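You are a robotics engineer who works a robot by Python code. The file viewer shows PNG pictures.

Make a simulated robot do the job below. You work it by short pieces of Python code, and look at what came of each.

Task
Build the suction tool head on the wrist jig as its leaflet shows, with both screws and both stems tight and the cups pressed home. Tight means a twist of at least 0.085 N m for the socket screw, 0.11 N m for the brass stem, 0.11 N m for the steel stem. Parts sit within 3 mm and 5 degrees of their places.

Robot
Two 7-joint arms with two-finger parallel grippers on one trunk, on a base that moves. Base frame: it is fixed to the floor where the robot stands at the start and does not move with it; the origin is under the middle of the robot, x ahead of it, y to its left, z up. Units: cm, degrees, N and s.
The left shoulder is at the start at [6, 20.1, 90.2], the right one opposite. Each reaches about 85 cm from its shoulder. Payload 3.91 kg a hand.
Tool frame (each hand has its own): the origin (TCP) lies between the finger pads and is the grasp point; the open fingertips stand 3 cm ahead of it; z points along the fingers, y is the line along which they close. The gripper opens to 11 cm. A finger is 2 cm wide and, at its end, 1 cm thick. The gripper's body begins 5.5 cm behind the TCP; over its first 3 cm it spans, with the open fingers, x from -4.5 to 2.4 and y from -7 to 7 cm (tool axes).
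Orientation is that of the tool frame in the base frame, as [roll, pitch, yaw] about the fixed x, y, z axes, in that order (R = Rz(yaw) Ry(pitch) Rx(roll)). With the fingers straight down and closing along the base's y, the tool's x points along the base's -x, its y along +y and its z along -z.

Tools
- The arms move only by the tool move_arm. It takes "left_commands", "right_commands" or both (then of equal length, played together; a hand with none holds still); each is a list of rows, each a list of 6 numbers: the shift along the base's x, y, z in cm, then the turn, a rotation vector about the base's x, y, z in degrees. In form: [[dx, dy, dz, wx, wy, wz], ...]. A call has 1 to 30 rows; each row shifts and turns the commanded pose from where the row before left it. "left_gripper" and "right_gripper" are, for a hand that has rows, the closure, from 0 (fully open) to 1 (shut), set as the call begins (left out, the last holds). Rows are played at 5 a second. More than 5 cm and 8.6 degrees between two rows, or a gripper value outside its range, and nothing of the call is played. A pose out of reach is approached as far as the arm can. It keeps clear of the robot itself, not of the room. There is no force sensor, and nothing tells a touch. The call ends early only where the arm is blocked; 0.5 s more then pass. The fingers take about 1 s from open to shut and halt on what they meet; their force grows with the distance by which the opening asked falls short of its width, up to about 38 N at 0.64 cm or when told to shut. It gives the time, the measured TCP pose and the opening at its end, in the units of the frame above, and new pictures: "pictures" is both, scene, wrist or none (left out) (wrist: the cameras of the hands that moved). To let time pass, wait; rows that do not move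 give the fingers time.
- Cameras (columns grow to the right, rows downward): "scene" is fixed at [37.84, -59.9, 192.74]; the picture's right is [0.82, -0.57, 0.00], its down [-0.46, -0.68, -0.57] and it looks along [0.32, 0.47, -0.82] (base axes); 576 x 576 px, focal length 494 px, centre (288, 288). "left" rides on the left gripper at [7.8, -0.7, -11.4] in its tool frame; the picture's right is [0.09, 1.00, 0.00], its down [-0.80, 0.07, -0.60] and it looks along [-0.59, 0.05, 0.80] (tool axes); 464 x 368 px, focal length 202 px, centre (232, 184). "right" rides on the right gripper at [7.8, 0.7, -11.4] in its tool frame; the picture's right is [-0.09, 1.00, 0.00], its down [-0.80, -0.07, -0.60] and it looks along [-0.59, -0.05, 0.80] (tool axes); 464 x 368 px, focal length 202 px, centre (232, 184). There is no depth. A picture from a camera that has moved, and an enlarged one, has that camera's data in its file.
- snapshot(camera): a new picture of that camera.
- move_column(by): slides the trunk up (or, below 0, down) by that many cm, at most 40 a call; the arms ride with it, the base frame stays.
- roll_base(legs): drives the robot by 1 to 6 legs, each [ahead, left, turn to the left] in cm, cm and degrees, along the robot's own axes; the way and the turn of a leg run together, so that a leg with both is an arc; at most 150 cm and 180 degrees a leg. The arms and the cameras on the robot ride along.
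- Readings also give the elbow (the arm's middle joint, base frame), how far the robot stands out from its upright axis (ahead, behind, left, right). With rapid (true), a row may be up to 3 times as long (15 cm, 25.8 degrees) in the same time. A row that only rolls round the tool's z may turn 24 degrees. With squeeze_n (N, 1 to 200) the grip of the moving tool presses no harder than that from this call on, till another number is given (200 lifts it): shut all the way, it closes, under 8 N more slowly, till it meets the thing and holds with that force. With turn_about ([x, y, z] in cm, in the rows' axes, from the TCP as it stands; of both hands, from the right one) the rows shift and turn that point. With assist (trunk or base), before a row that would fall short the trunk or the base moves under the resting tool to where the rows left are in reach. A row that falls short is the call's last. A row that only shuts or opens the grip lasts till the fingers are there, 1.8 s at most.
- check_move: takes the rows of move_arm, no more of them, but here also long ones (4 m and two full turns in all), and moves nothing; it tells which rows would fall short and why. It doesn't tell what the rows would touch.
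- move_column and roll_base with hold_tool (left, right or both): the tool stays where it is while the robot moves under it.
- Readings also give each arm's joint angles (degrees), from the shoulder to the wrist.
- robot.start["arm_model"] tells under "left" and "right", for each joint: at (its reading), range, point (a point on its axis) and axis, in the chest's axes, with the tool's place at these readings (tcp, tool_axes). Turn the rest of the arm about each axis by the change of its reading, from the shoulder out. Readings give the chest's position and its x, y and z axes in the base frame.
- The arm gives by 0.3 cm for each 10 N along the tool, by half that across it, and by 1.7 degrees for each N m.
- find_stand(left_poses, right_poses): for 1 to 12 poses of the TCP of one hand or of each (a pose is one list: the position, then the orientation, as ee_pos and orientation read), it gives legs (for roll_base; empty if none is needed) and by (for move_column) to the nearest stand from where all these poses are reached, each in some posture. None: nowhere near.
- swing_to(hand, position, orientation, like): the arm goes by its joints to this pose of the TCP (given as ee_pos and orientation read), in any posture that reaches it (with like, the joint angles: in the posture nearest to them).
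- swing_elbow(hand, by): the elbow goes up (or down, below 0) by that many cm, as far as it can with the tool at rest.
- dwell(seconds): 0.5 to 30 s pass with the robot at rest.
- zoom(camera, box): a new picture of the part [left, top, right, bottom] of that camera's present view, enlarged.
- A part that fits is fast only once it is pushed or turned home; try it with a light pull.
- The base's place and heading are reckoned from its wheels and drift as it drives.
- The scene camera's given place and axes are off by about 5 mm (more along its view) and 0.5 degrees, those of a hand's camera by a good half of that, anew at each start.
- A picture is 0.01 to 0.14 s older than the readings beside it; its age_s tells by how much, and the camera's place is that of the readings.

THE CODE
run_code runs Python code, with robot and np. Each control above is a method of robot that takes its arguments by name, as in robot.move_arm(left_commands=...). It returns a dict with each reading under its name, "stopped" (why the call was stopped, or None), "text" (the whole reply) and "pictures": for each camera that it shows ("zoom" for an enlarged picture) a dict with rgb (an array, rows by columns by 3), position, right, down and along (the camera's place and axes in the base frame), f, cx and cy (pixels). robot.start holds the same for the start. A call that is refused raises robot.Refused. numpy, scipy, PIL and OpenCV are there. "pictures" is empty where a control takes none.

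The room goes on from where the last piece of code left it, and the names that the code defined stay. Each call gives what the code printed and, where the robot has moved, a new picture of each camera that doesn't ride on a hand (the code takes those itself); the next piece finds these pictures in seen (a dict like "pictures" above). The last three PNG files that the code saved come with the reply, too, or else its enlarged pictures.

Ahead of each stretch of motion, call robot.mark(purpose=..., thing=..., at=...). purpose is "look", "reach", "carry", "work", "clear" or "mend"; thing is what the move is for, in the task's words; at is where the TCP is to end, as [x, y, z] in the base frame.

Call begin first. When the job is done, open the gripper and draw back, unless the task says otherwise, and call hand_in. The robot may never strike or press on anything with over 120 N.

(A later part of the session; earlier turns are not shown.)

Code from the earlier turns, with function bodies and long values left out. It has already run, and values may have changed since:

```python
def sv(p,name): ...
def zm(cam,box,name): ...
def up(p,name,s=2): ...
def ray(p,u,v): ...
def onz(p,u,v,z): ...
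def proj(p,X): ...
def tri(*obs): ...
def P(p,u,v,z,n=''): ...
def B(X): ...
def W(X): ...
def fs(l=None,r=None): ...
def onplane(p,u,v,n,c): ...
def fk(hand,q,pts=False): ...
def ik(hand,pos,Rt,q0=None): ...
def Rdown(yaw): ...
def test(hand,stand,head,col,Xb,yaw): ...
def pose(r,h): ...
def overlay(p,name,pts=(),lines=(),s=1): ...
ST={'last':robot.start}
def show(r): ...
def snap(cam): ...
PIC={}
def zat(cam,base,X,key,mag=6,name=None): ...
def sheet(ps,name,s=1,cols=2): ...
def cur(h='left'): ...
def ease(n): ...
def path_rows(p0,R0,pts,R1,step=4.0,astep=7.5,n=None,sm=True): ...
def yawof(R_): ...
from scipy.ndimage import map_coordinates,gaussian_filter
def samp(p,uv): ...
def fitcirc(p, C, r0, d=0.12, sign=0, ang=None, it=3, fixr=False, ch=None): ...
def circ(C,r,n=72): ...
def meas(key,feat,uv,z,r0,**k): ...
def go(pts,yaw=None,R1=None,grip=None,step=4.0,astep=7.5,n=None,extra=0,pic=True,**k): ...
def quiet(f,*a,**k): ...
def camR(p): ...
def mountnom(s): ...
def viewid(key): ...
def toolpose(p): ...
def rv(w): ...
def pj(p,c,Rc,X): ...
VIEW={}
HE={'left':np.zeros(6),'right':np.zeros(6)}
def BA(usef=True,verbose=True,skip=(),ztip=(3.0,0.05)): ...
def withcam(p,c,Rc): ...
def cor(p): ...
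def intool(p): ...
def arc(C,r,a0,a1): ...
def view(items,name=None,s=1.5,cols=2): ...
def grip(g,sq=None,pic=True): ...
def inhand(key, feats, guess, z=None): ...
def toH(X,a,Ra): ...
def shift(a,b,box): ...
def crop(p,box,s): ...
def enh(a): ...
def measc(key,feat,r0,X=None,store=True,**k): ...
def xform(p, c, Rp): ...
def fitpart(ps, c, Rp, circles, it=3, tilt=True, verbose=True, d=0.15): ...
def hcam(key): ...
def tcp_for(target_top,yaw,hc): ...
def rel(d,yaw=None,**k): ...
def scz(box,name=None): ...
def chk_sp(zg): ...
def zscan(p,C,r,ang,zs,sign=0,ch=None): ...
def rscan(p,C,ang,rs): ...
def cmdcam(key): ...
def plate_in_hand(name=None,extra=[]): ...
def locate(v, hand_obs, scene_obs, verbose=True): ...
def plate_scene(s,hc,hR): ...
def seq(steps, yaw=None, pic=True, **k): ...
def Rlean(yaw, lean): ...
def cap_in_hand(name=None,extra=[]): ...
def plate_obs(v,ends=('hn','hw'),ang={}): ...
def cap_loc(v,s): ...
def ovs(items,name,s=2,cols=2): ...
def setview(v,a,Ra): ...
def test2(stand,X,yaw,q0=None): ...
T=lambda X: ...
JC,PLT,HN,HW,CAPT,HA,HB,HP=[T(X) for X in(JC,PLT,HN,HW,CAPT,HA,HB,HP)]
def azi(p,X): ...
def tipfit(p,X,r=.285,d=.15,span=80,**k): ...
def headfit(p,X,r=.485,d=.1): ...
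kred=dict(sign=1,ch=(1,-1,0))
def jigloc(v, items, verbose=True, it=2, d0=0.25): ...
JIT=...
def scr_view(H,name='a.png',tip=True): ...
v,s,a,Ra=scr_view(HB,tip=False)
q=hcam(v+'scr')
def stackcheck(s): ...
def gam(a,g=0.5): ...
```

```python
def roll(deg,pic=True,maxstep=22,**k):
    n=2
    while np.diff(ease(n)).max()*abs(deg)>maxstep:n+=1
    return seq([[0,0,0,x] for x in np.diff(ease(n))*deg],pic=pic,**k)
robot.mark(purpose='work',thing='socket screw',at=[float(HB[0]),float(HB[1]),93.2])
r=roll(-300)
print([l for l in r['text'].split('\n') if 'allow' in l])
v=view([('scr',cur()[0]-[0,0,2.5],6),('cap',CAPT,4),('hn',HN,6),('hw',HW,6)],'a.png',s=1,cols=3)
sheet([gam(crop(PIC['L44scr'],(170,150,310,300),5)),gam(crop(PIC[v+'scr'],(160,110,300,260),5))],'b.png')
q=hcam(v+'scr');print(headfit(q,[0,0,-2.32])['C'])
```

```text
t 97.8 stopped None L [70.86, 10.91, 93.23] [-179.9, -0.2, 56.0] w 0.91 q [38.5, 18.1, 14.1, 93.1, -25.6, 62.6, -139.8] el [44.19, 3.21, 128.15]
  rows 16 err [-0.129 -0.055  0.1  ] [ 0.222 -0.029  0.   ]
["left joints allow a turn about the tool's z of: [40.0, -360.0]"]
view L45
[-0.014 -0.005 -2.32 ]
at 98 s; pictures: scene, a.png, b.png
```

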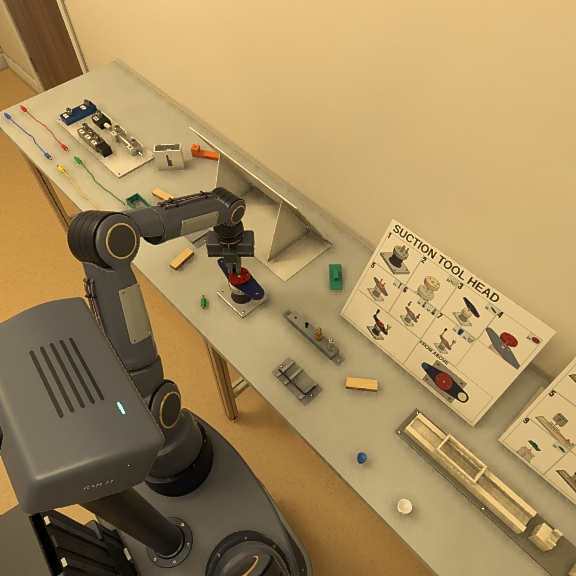

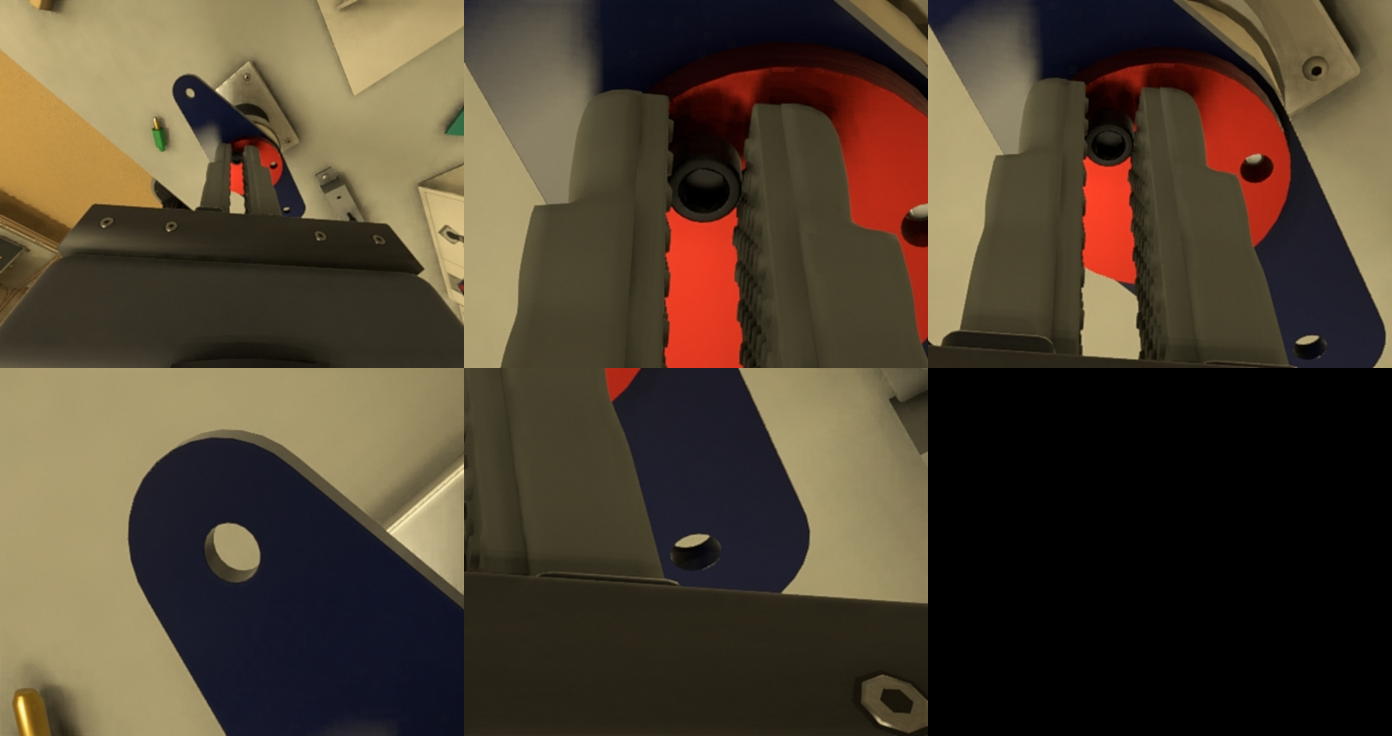

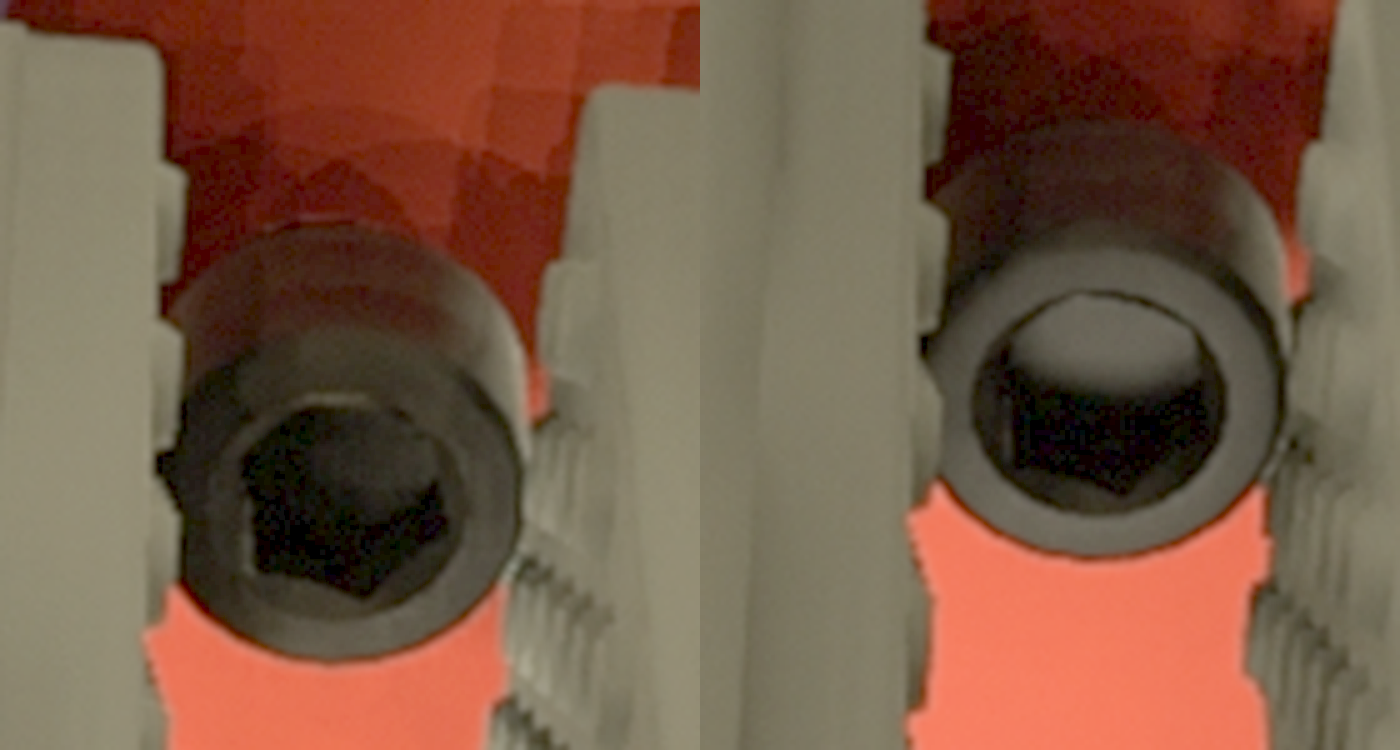

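```python
OCC=[]   # extra upright cylinders: (centre xy, radius, z0, z1)
def visible(X,a,Ra,w):
    t,Rm=HE['mount'];Xt=(np.atleast_2d(X)-a)@Ra;s_=np.linspace(0.0,0.97,140)[:,None,None];P_=t*(1-s_)+Xt[None]*s_
    x,y,z=P_[...,0],np.abs(P_[...,1]),P_[...,2];m=.12
    hit=(np.abs(x)<1+m)&(y>w/2-m)&(((z>1.0)&(z<3+m)&(y<w/2+1.05+m))|((z<=1.0)&(z>-6)&(y<w/2+1.7+m)))
    hit|=(np.abs(x)<2.5)&(y<6.4)&(z<-5.3)
    Pw=P_@Ra.T+a
    for c,r_,z0,z1 in OCC:hit|=(np.linalg.norm(Pw[...,:2]-c[:2],axis=-1)<r_)&(Pw[...,2]>z0)&(Pw[...,2]<z1)
    return ~hit.any(0)
kpl=dict(sign=0)
def feats():
    F=[('c',CAPT,.52,kred),('p',HP,.328,kred),('rim',CAPT,2.69,dict(sign=-1,ch=(1,-1,0)))]
    if 'a' not in FULL:F.append(('a',HA,.328,kred))
    if 'n' not in FULL:F.append(('hn',HN,.325,kpl))
    if 'w' not in FULL:F.append(('hw',HW,.422,kpl))
    return F
FULL=set()
def autoloc(v,F=None,verbose=False,name=None):
    VIEW.pop(v,None);full=PIC[v+'full'];w=full['rd']['left_width'];t,Rm=HE['mount'];cb=cor(full);Ra=camR(cb)@Rm.T;a=cb['position']-Ra@t;use=[]
    for n,X,r0,kw in (F or feats()):
        A=np.arange(0,360,3 if r0>1 else 5);Pp=X+r0*np.stack([np.cos(np.radians(A)),np.sin(np.radians(A)),0*A],1);uv=proj(cb,Pp)
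        ok=visible(Pp,a,Ra,w)&(uv[:,0]>3)&(uv[:,0]<461)&(uv[:,1]>3)&(uv[:,1]<365)
        if ok.mean()<(.3 if r0>1 else .55):continue
        if v+'_'+n not in PIC:zat('left',cb,X,v+'_'+n,3.4 if r0>2 else 6)
        use.append((n,X,r0,dict(kw,ang=A[ok])))
    for k,d in enumerate((.22,.1,.05)):
        ho=[];its=[]
        for n,X,r0,kw in use:
            if k==0 and kw['sign']==0 and sum(x[3]['sign']!=0 for x in use)>=2:continue
            p=cor(v+'_'+n);f=fitcirc(p,X,r0,d=d,fixr=True,**kw)
            if f['n']>=0.5*len(kw['ang']) or k==0:ho.append((v+'_'+n,*f['uv'],X));its.append((p,list(f['E']),[circ(f['C'],r0)]))
            if verbose and k==2:print(n,f['C']-X,f['n'],len(kw['ang']),round(f['sd'],3))
        a,Ra=locate(v,ho,[],verbose and k==2);setview(v,a,Ra)
    if name:ovs(its,name,1,3)
    return a,Ra
def headz(v,H,zg,key='scr'):
    # height of a screw head's top above the cap, taking the screw to be on the hole's axis
    p=cor(v+key);f=headfit(p,H+[0,0,zg-.04],d=.12);o,d=ray(p,*f['uv']);s_=((H-o)[:2]@d[:2])/(d[:2]@d[:2]);X=o+d*s_
    return round(X[2]-H[2]+.04,3),round(float(np.linalg.norm((X-H)[:2])),3)
a,Ra=autoloc(v,verbose=True,name='a.png');print('tool-hole',a-HB,'head',headz(v,HB,.9),'before',headz('L44',HB,.95))
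```

```text
rim [-0.009  0.003  0.   ] 52 52 0.008
hn [ 0.002 -0.001  0.   ] 72 72 0.006
tool [70.947 10.849 93.188] -cmd [-0.043 -0.116  0.058] res [ 0.1  0.1  0.1  0.   0.   0.1  0.3 -0.1 -0.1  0. ]
tool-hole [-0.004 -0.049  3.138] head (np.float64(0.896), 0.012) before (np.float64(0.92), 0.033)
at 98 s; pictures: a.png
```

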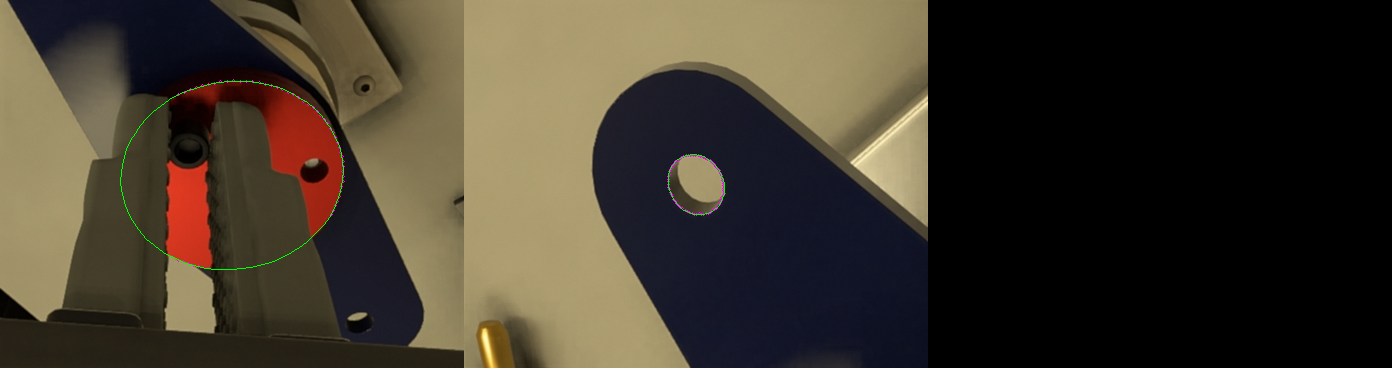

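```python
r=grip(0.82,pic=False)
r=roll(310)
v=view([('scr',HB+[0,0,.8],6)])
a,Ra=autoloc(v,verbose=True);print('tool-hole',a-HB,'head',headz(v,HB,.85))
s=scz([195,235,291,331]);stackcheck(s)
u,w=proj(cor(s),HB).astype(int)
sheet([gam(crop(PIC[v+'scr'],(0,0,464,368),2),.7),crop(PIC[s],(u-77,w-80,u+77,w+42),6)],'a.png')
```

```text
t 98.3 stopped None L [70.85, 10.7, 93.16] [-179.9, -0.2, 55.9] w 2.01 q [38.5, 18.1, 14.1, 93.3, -25.7, 62.5, -139.8] el [44.19, 3.21, 128.15]
t 102.1 stopped None L [70.96, 10.95, 93.2] [179.9, -0.1, 6.0] w 2.01 q [-0.3, 20.9, -36.7, 92.8, -4.8, 59.1, 154.0] el [47.85, -3.08, 129.9]
  rows 17 err [-0.029 -0.015  0.07 ] [-0.089 -0.11  -0.   ]
view L46
p [0.008 0.005 0.   ] 68 72 0.016
rim [-0.     0.005  0.   ] 93 95 0.008
a [ 0.006 -0.007  0.   ] 65 66 0.011
hn [0.002 0.003 0.   ] 69 72 0.004
hw [0.01  0.012 0.   ] 62 72 0.008
tool [70.957 10.91  93.182] -cmd [-0.032 -0.055  0.052] res [-0.  -0.4  0.4 -0.4 -0.1 -0.3  0.1  0.1  0.2 -0.2 -0.6 -0.1  0.1 -0.2  0.4  0.3]
tool-hole [0.007 0.012 3.132] head (np.float64(0.867), 0.034)
cap c [-0.038 -0.023  0.   ] 34; cap p [-0.028  0.008  0.   ] 69; cap a [-0.028 -0.003  0.   ] 69; cap rim [-0.05  -0.017  0.   ] 48; hn [-0.018  0.013  0.   ] 44; hw [-0.001  0.02   0.   ] 51;
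at 102 s; pictures: scene, a.png
```

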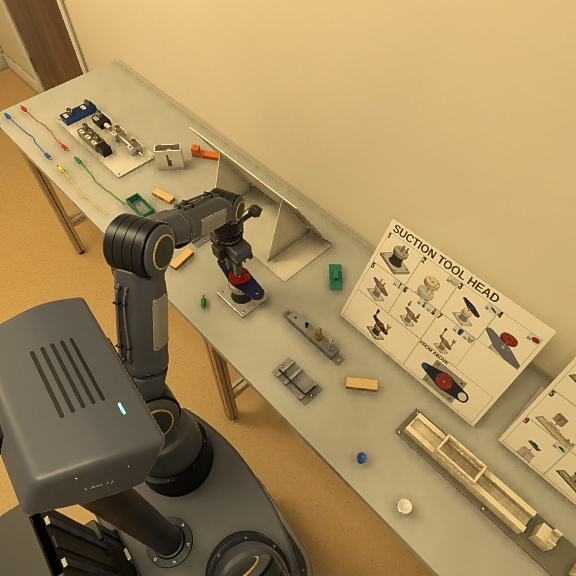

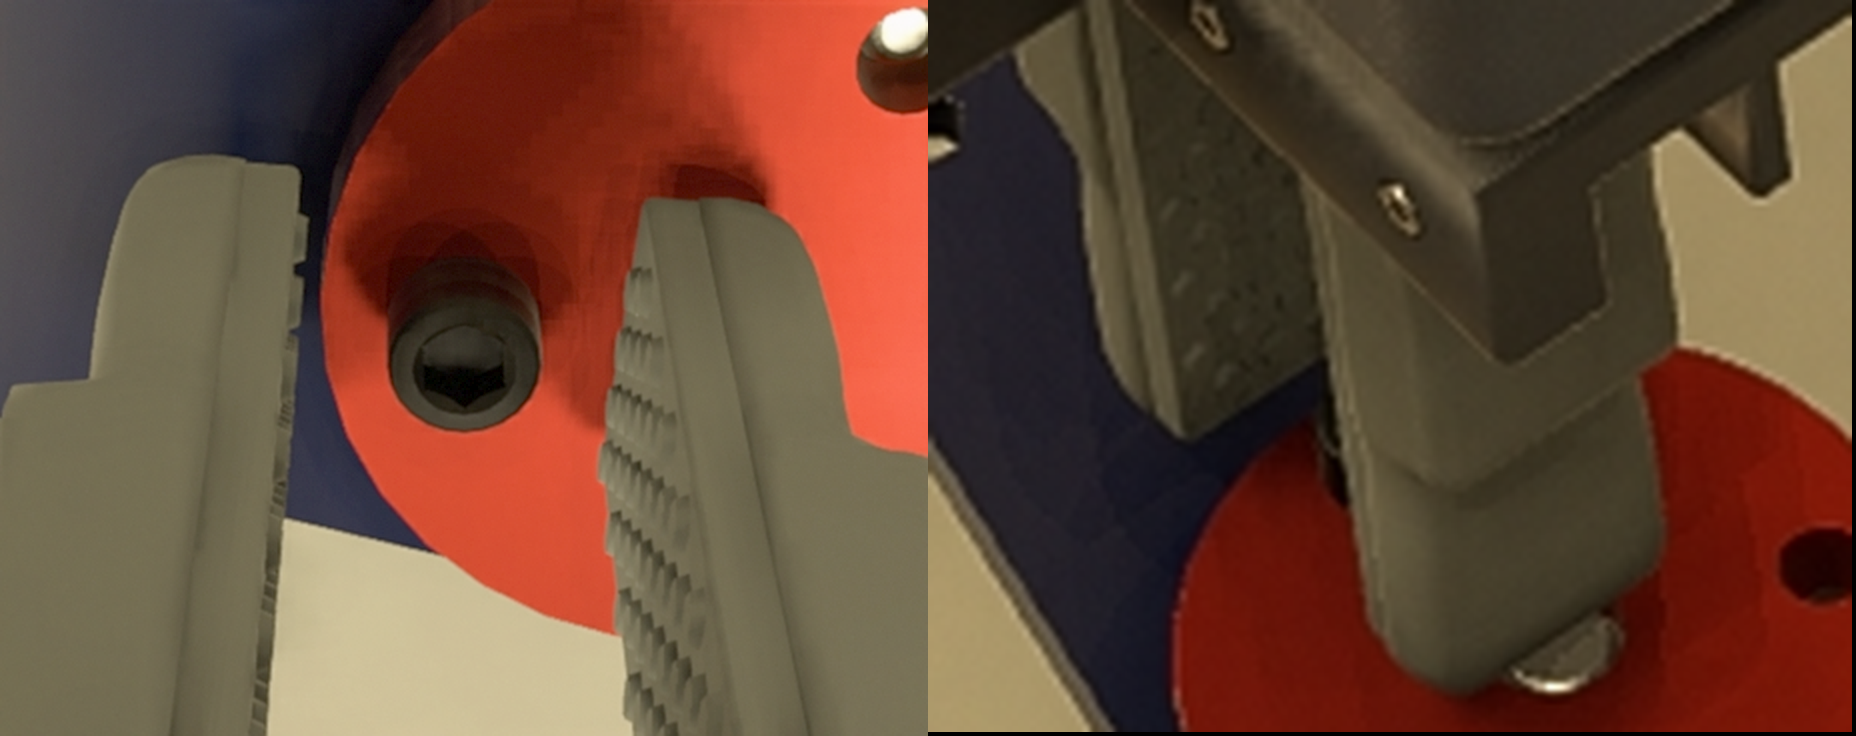

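```python
def rect(p,C,half=.7,px=300,rot=0):
    g=np.linspace(-half,half,px);X,Y=np.meshgrid(g,-g);R_=rv([0,0,rot]);P_=np.stack([X,Y,0*X],-1)@R_.T+C
    uv=proj(p,P_);return np.stack([map_coordinates(p['rgb'][...,c].astype(float),[uv[...,1]-.5,uv[...,0]-.5],order=3,mode='nearest') for c in range(3)],-1).clip(0,255).astype(np.uint8)
def headimg(v,z=-2.35):
    q=hcam(v+'scr');f=headfit(q,[0,0,z],d=.2);f=headfit(q,f['C'],d=.06);im=rect(q,f['C']+[0,0,0],.6,360,-90).astype(float);im=np.clip(im/np.percentile(im[120:240,70:290],97),0,1)**.7*255
    return im.astype(np.uint8),f['C']
def stroke(H,sq,deg=310,back=True,prev=None):
    r=grip(1.0,sq)
    v0=view([('scr',H+[0,0,.7],6)]);a0,R0_=autoloc(v0)
    r=roll(-deg)
    v1=view([('scr',H+[0,0,.7],6)]);a1,R1_=autoloc(v1)
    i0,c0=headimg(v0);i1,c1=headimg(v1)
    print('before: tool-hole',a0-H,'head in hand',c0,'| after',a1-H,c1,'yaw lag',yawof(R1_)-yawof(ST['cmd'][1]))
    sheet([i0,i1,PIC[v1+'scr']['rgb']],'a.png',1.3,3);return v0,v1
v0,v1=stroke(HB,14)
```

```text
t 104.1 stopped None L [70.88, 10.85, 93.23] [-179.9, 0.0, 6.2] w 0.85 q [-0.6, 21.0, -36.8, 93.1, -5.2, 58.7, 154.3] el [47.85, -3.08, 129.9]
view L47
t 107.9 stopped None L [70.94, 10.94, 93.1] [-179.7, 0.1, 55.9] w 0.85 q [37.3, 18.4, 12.6, 92.9, -25.2, 62.6, -140.2] el [44.41, 3.14, 128.0]
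  rows 17 err [-0.049 -0.025 -0.03 ] [ 0.085  0.305 -0.1  ]
view L48
before: tool-hole [-0.005 -0.038  3.051] head in hand [ 0.051  0.005 -2.35 ] | after [ 0.008 -0.05   2.993] [ 0.048  0.002 -2.35 ] yaw lag -0.023847718789582473
at 108 s; pictures: scene, a.png
```

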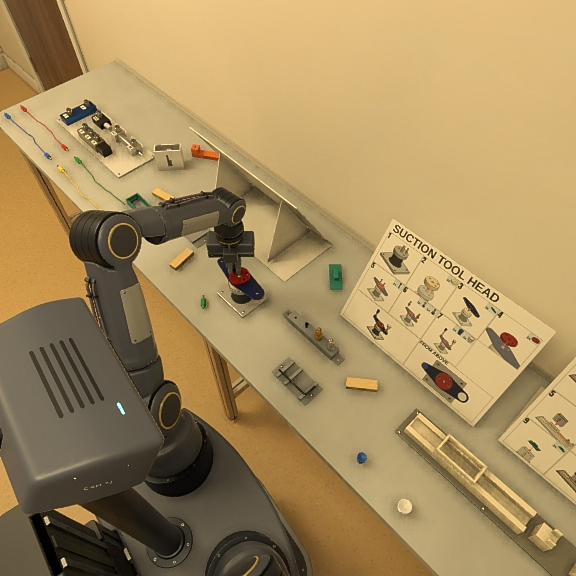

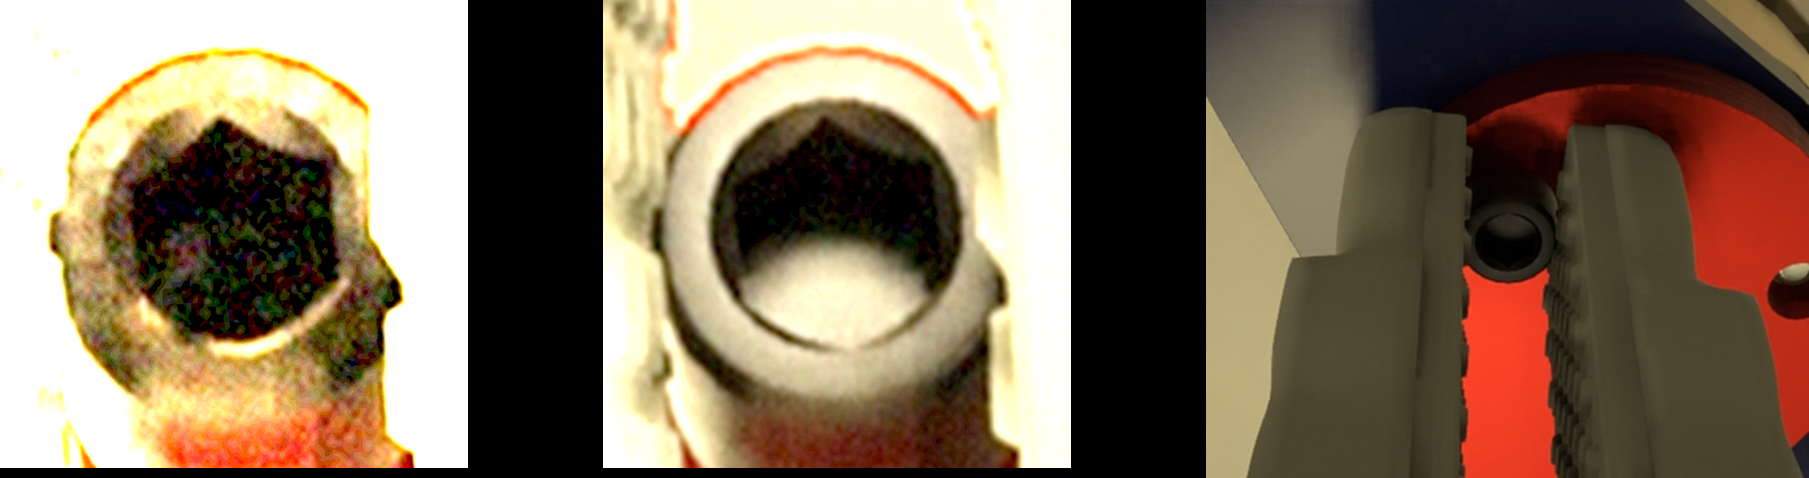

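```python
def rewind(deg=310,d=(0,0,0),g=0.82):
    grip(g,pic=False)
    n=2
    while np.diff(ease(n)).max()*abs(deg)>22:n+=1
    st=[[0,0,0,x] for x in np.diff(ease(n))*deg]
    if st[0][3]<8.4: st[0][:3]=list(d)
    else: st=[list(d)+[0]]+st
    return seq(st)
r=rewind(310,(0,0,.12))
v=view([('scr',HB+[0,0,.8],6)]);a,Ra=autoloc(v);print('tool-hole',a-HB,'head',headz(v,HB,.78))
v0,v1=stroke(HB,14)
```

```text
t 109.0 stopped None L [70.92, 10.94, 93.1] [179.8, 0.1, 55.8] w 1.96 q [37.7, 18.1, 12.7, 93.2, -24.7, 62.2, -140.7] el [44.36, 3.18, 128.11]
t 112.9 stopped None L [71.03, 10.99, 93.16] [179.8, 0.2, 6.2] w 1.96 q [0.4, 21.0, -35.6, 92.7, -5.3, 59.1, 154.6] el [48.2, -3.13, 129.87]
  rows 17 err [ 0.041  0.025 -0.09 ] [-0.22   0.178  0.2  ]
view L49
tool-hole [ 0.083 -0.014  3.123] head (np.float64(0.768), 0.03)
t 114.2 stopped None L [71.05, 10.99, 93.15] [179.9, 0.2, 6.3] w 0.88 q [0.3, 21.0, -35.6, 92.7, -5.4, 59.1, 154.7] el [48.2, -3.13, 129.87]
view L50
t 118.0 stopped None L [70.96, 10.94, 93.15] [-179.5, -0.2, 55.6] w 0.88 q [37.4, 18.2, 12.9, 93.0, -25.6, 62.5, -140.2] el [44.13, 3.28, 128.3]
  rows 17 err [-0.029 -0.025 -0.1  ] [ 0.446  0.301 -0.399]
view L51
before: tool-hole [ 0.121 -0.02   3.118] head in hand [ 0.078 -0.014 -2.35 ] | after [0.045 0.014 3.116] [ 0.015 -0.009 -2.35 ] yaw lag -0.24027984122290036
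at 118 s; pictures: scene, a.png
```

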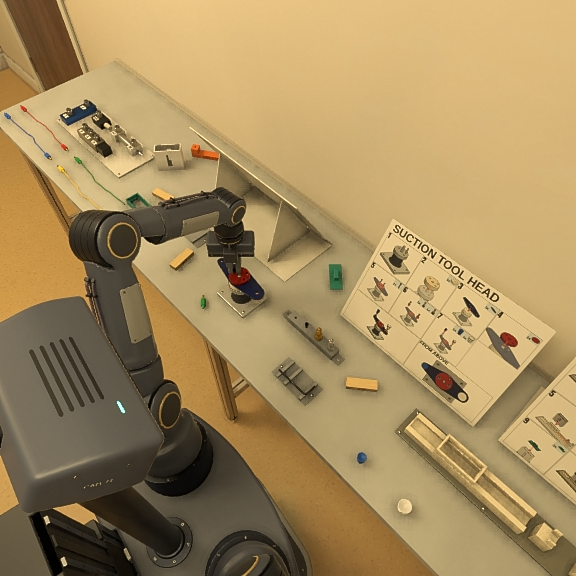

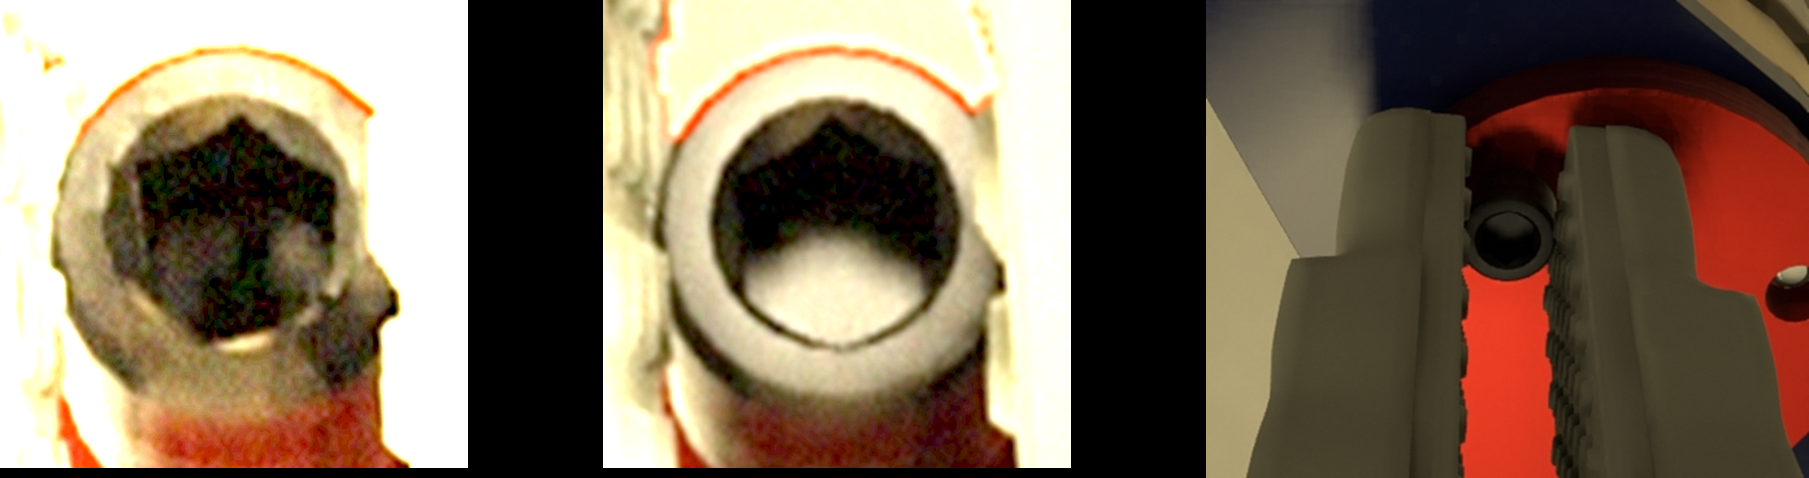

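```python
r=rewind(310,(-0.03,0,0))
v=view([('scr',HB+[0,0,.8],6)]);a,Ra=autoloc(v);print('tool-hole',a-HB,'head',headz(v,HB,.68))
v0,v1=stroke(HB,18,200)
```

```text
t 118.8 stopped None L [70.93, 10.75, 93.28] [180.0, -0.2, 55.9] w 1.97 q [37.6, 17.9, 12.9, 93.2, -25.0, 62.3, -140.2] el [44.42, 3.1, 128.19]
t 122.4 stopped None L [70.93, 10.97, 93.22] [179.9, 0.0, 5.9] w 1.97 q [0.6, 20.7, -35.3, 92.7, -5.6, 59.2, 154.4] el [47.86, -2.86, 129.66]
  rows 17 err [-0.029  0.005 -0.03 ] [-0.099 -0.01  -0.1  ]
view L52
tool-hole [ 0.047 -0.007  3.141] head (np.float64(0.691), 0.027)
t 124.0 stopped None L [70.94, 10.93, 93.25] [179.9, 0.0, 6.1] w 0.86 q [0.4, 20.7, -35.4, 92.8, -5.7, 59.2, 154.7] el [47.86, -2.86, 129.66]
view L53
t 126.8 stopped None L [70.85, 10.83, 93.19] [179.8, 0.0, 165.7] w 0.86 q [25.3, 17.7, -2.8, 93.1, -19.4, 60.9, -34.8] el [45.1, 1.12, 128.82]
  rows 12 err [-0.109 -0.135 -0.06 ] [ 0.194 -0.049 -0.3  ]
view L54
before: tool-hole [ 0.049 -0.033  3.168] head in hand [-0.063 -0.024 -2.35 ] | after [-0.029 -0.016  3.122] [-0.074 -0.019 -2.35 ] yaw lag -0.1302696170416322
at 127 s; pictures: scene, a.png
```

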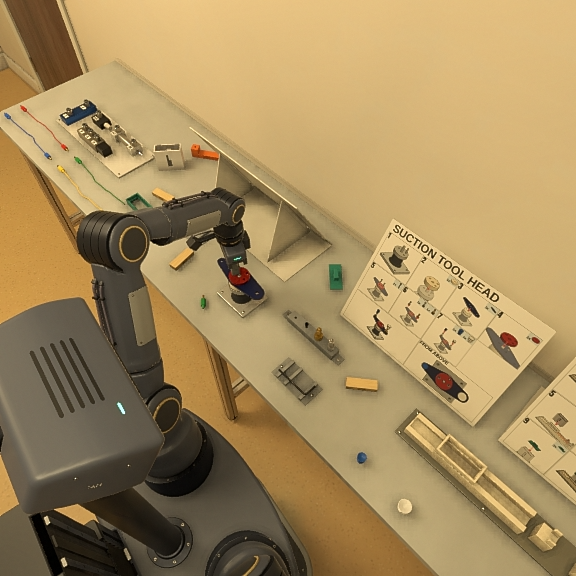

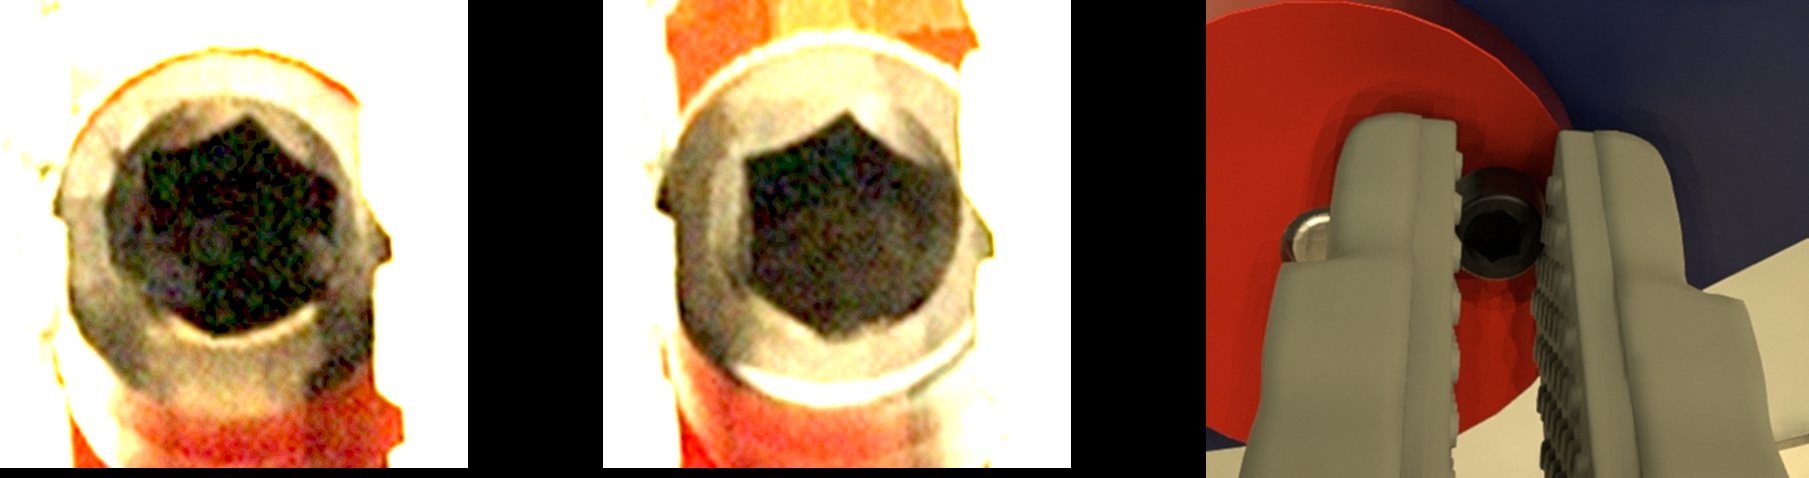

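```python
def more(H,deg,prev,name='a.png',**k):
    r=roll(-deg,**k)
    v1=view([('scr',H+[0,0,.7],6)]);a1,R1_=autoloc(v1)
    i0,c0=headimg(prev);i1,c1=headimg(v1)
    print('after',a1-H,c1,'yaw lag',(yawof(R1_)-yawof(ST['cmd'][1])+180)%360-180)
    sheet([i0,i1,PIC[v1+'scr']['rgb']],name,1.3,3);return v1
v2=more(HB,55,v1,'a.png');v3=more(HB,55,v2,'b.png')
```

```text
t 127.9 stopped None L [70.87, 10.84, 93.17] [-179.9, -0.2, 111.0] w 0.86 q [31.4, 17.8, 5.0, 93.0, -22.3, 61.8, -87.2] el [44.84, 2.2, 128.76]
  rows 4 err [-0.089 -0.125 -0.08 ] [0.151 0.165 0.   ]
view L55
after [-0.009 -0.001  3.122] [-0.073 -0.01  -2.35 ] yaw lag 0.12725960929162738
t 129.0 stopped None L [70.9, 10.84, 93.16] [-179.8, 0.0, 56.2] w 0.86 q [37.6, 18.1, 12.9, 93.0, -25.2, 62.6, -140.1] el [44.28, 3.15, 128.13]
  rows 4 err [-0.059 -0.125 -0.09 ] [0.112 0.166 0.2  ]
view L56
after [ 0.027 -0.003  3.11 ] [-0.066 -0.011 -2.35 ] yaw lag 0.1334596459840327
at 129 s; pictures: scene, a.png, b.png
```

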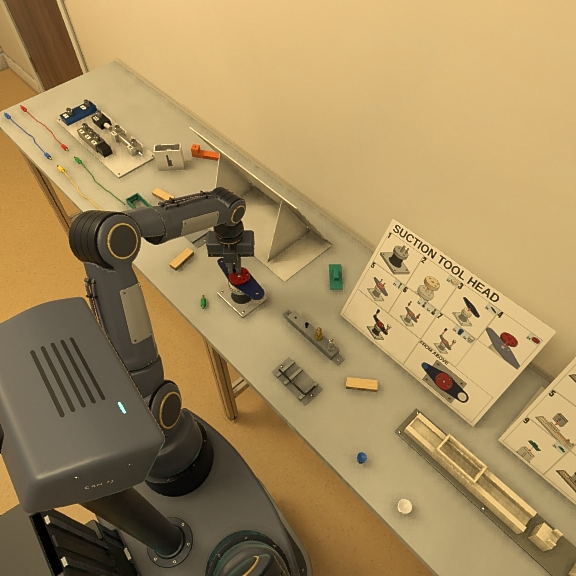

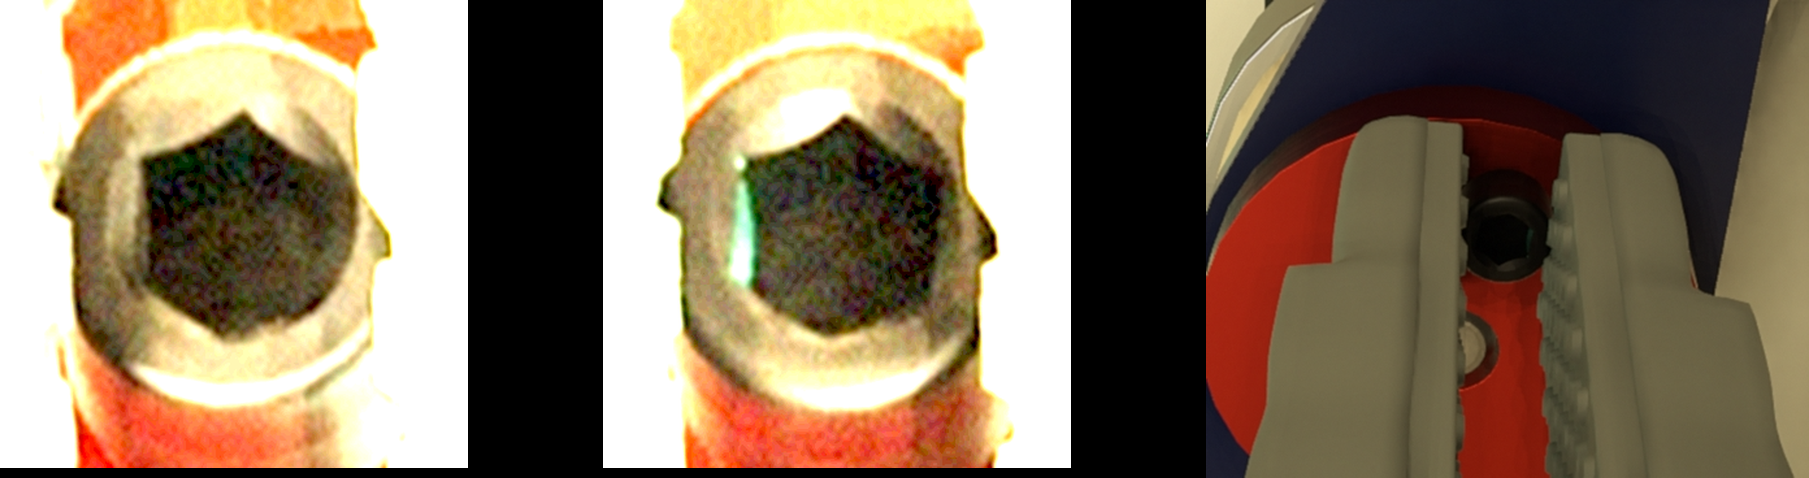

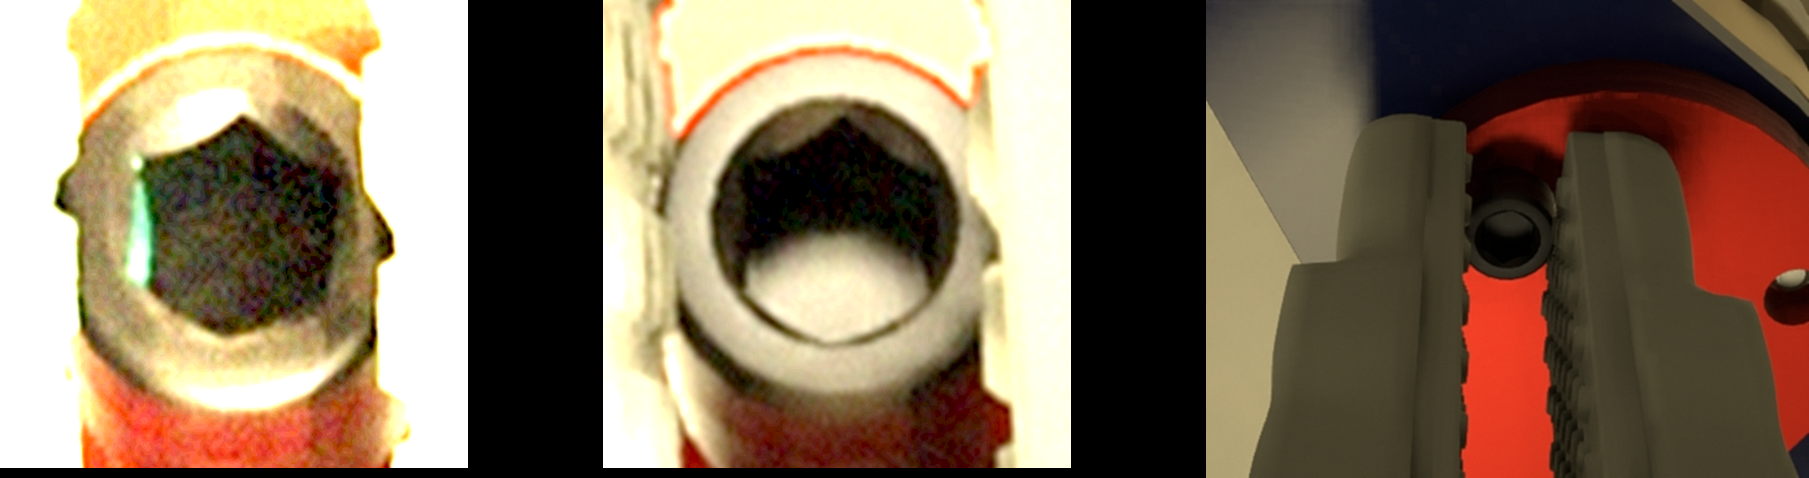

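```python
r=rewind(240,(0,0,0))
v=view([('scr',HB+[0,0,.6],6)]);a,Ra=autoloc(v);print('tool-hole',a-HB,'head',headz(v,HB,.62))
s=scz([195,235,291,331]);u,w=proj(cor(s),HB).astype(int)
sheet([gam(crop(PIC[v+'scr'],(0,0,464,368),2),.7),gam(crop(PIC[s],(u-77,w-80,u+77,w+42),6),.7)],'b.png')
v0,v1=stroke(HB,18,90)
```

```text
t 129.7 stopped None L [70.83, 10.97, 93.28] [-179.8, -0.1, 55.8] w 1.96 q [37.6, 17.9, 12.9, 93.0, -25.1, 62.8, -140.3] el [44.24, 2.92, 128.38]
t 132.7 stopped None L [70.94, 10.91, 93.36] [179.8, 0.0, -63.6] w 1.96 q [9.0, 19.1, -23.9, 92.7, -11.0, 59.9, 89.2] el [47.1, -1.45, 129.21]
  rows 13 err [-0.019 -0.055  0.11 ] [-0.088  0.179  0.4  ]
view L57
tool-hole [-0.005 -0.025  3.185] head (np.float64(0.573), 0.01)
t 134.1 stopped None L [70.91, 10.87, 93.37] [-179.9, 0.0, -64.1] w 0.75 q [8.8, 18.9, -23.8, 93.0, -11.3, 59.5, 89.1] el [46.59, -1.25, 129.48]
view L58
t 135.9 stopped None L [70.9, 10.84, 93.3] [179.9, 0.3, -154.4] w 0.75 q [20.0, 17.6, -9.5, 93.3, -17.0, 60.1, 3.1] el [45.55, 0.36, 129.31]
  rows 7 err [-0.059 -0.125  0.05 ] [ 0.221 -0.227 -0.4  ]
view L59
before: tool-hole [ 0.026 -0.081  3.19 ] head in hand [-0.107 -0.027 -2.35 ] | after [-0.048 -0.057  3.19 ] [-0.122 -0.028 -2.35 ] yaw lag -0.32331567289008234
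at 136 s; pictures: scene, b.png, a.png
```

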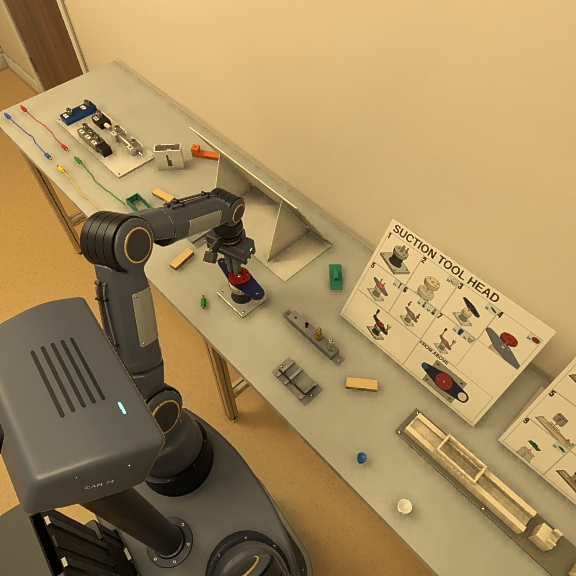

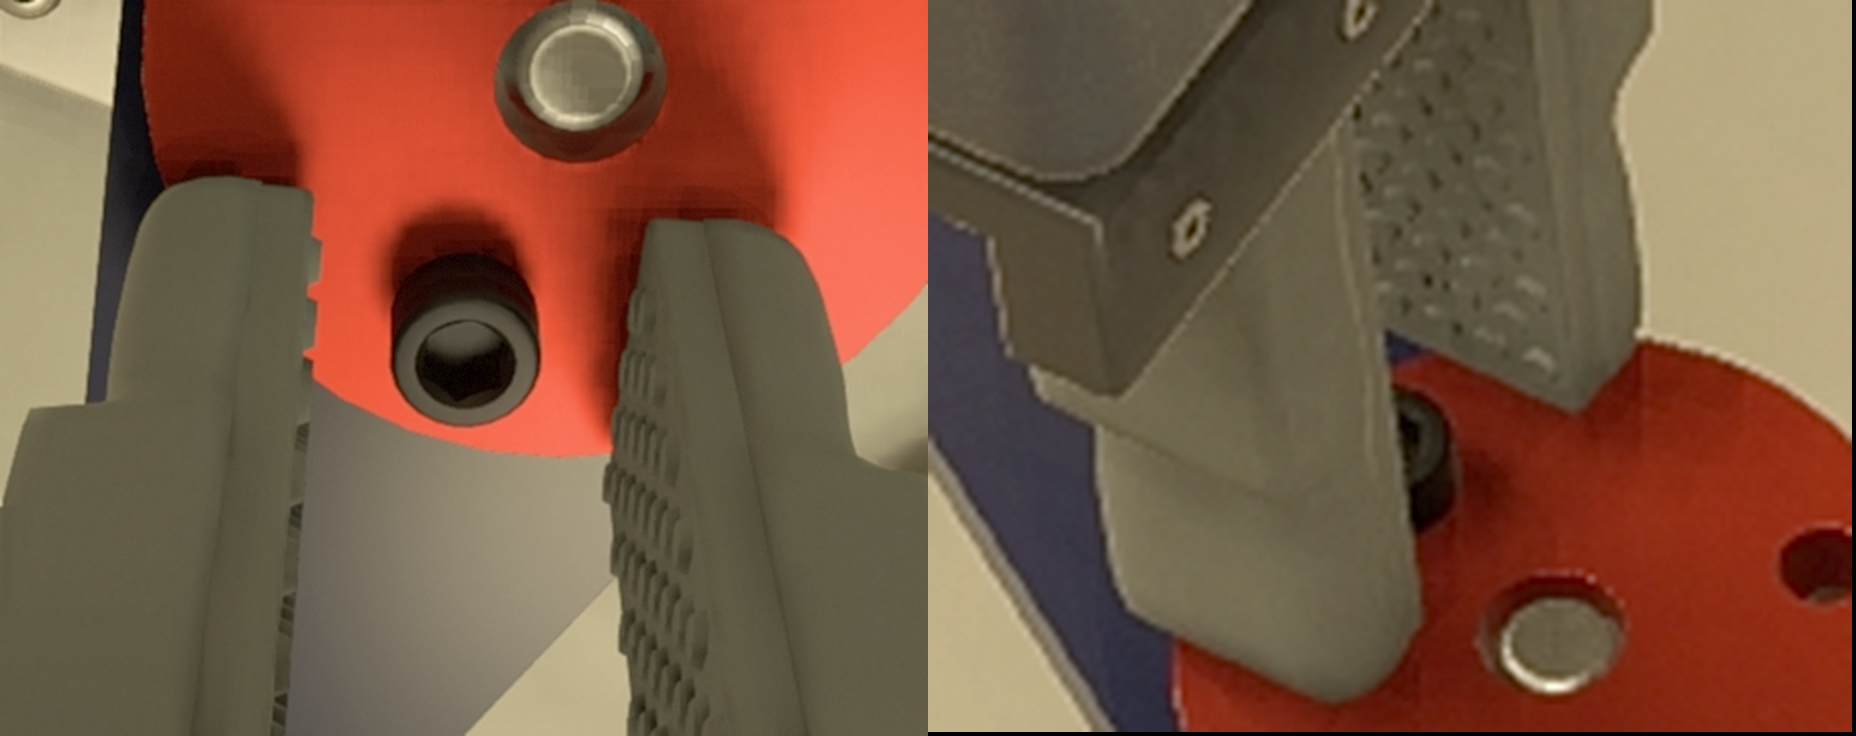

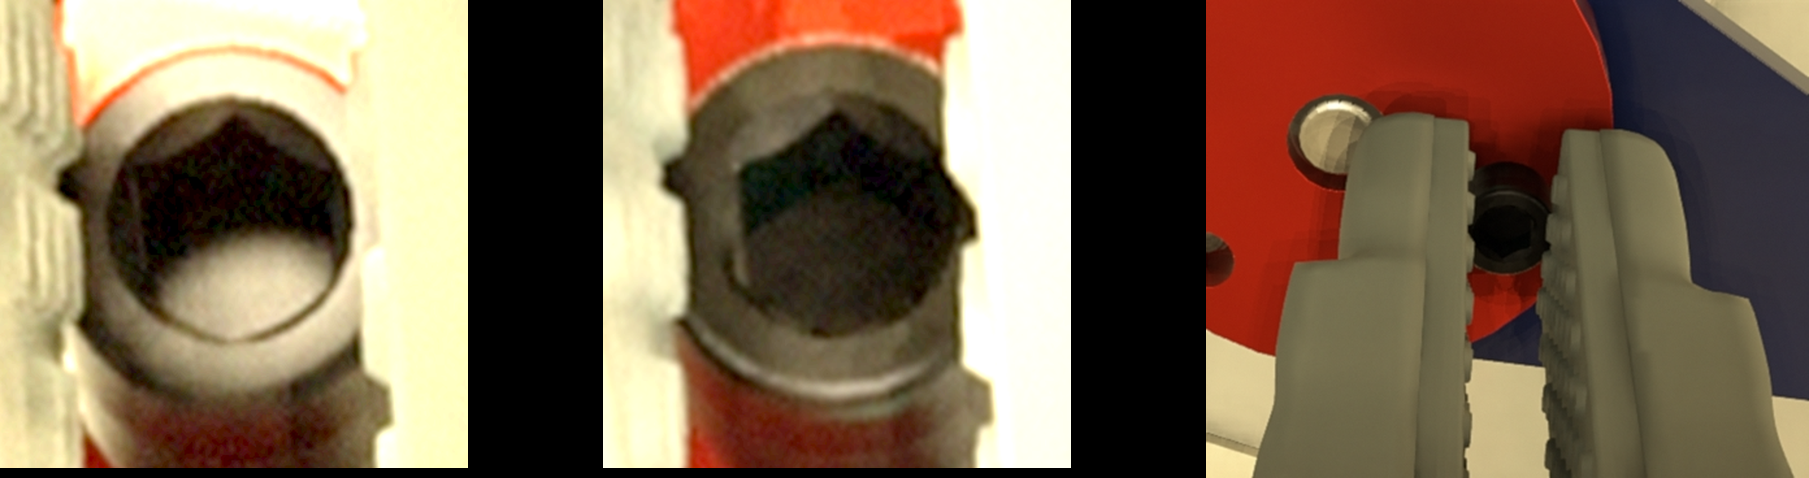

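```python
v2=more(HB,90,v1,'a.png')
```

```text
t 137.6 stopped None L [70.88, 11.02, 93.15] [-179.9, -0.3, 115.9] w 0.75 q [30.2, 17.8, 3.6, 92.9, -21.9, 61.8, -82.8] el [45.11, 2.08, 128.56]
  rows 7 err [-0.079  0.055 -0.1  ] [ 0.226  0.221 -0.1  ]
view L60
after [0.011 0.015 3.173] [-0.121 -0.03  -2.35 ] yaw lag -0.07880185109354443
at 138 s; pictures: scene, a.png
```

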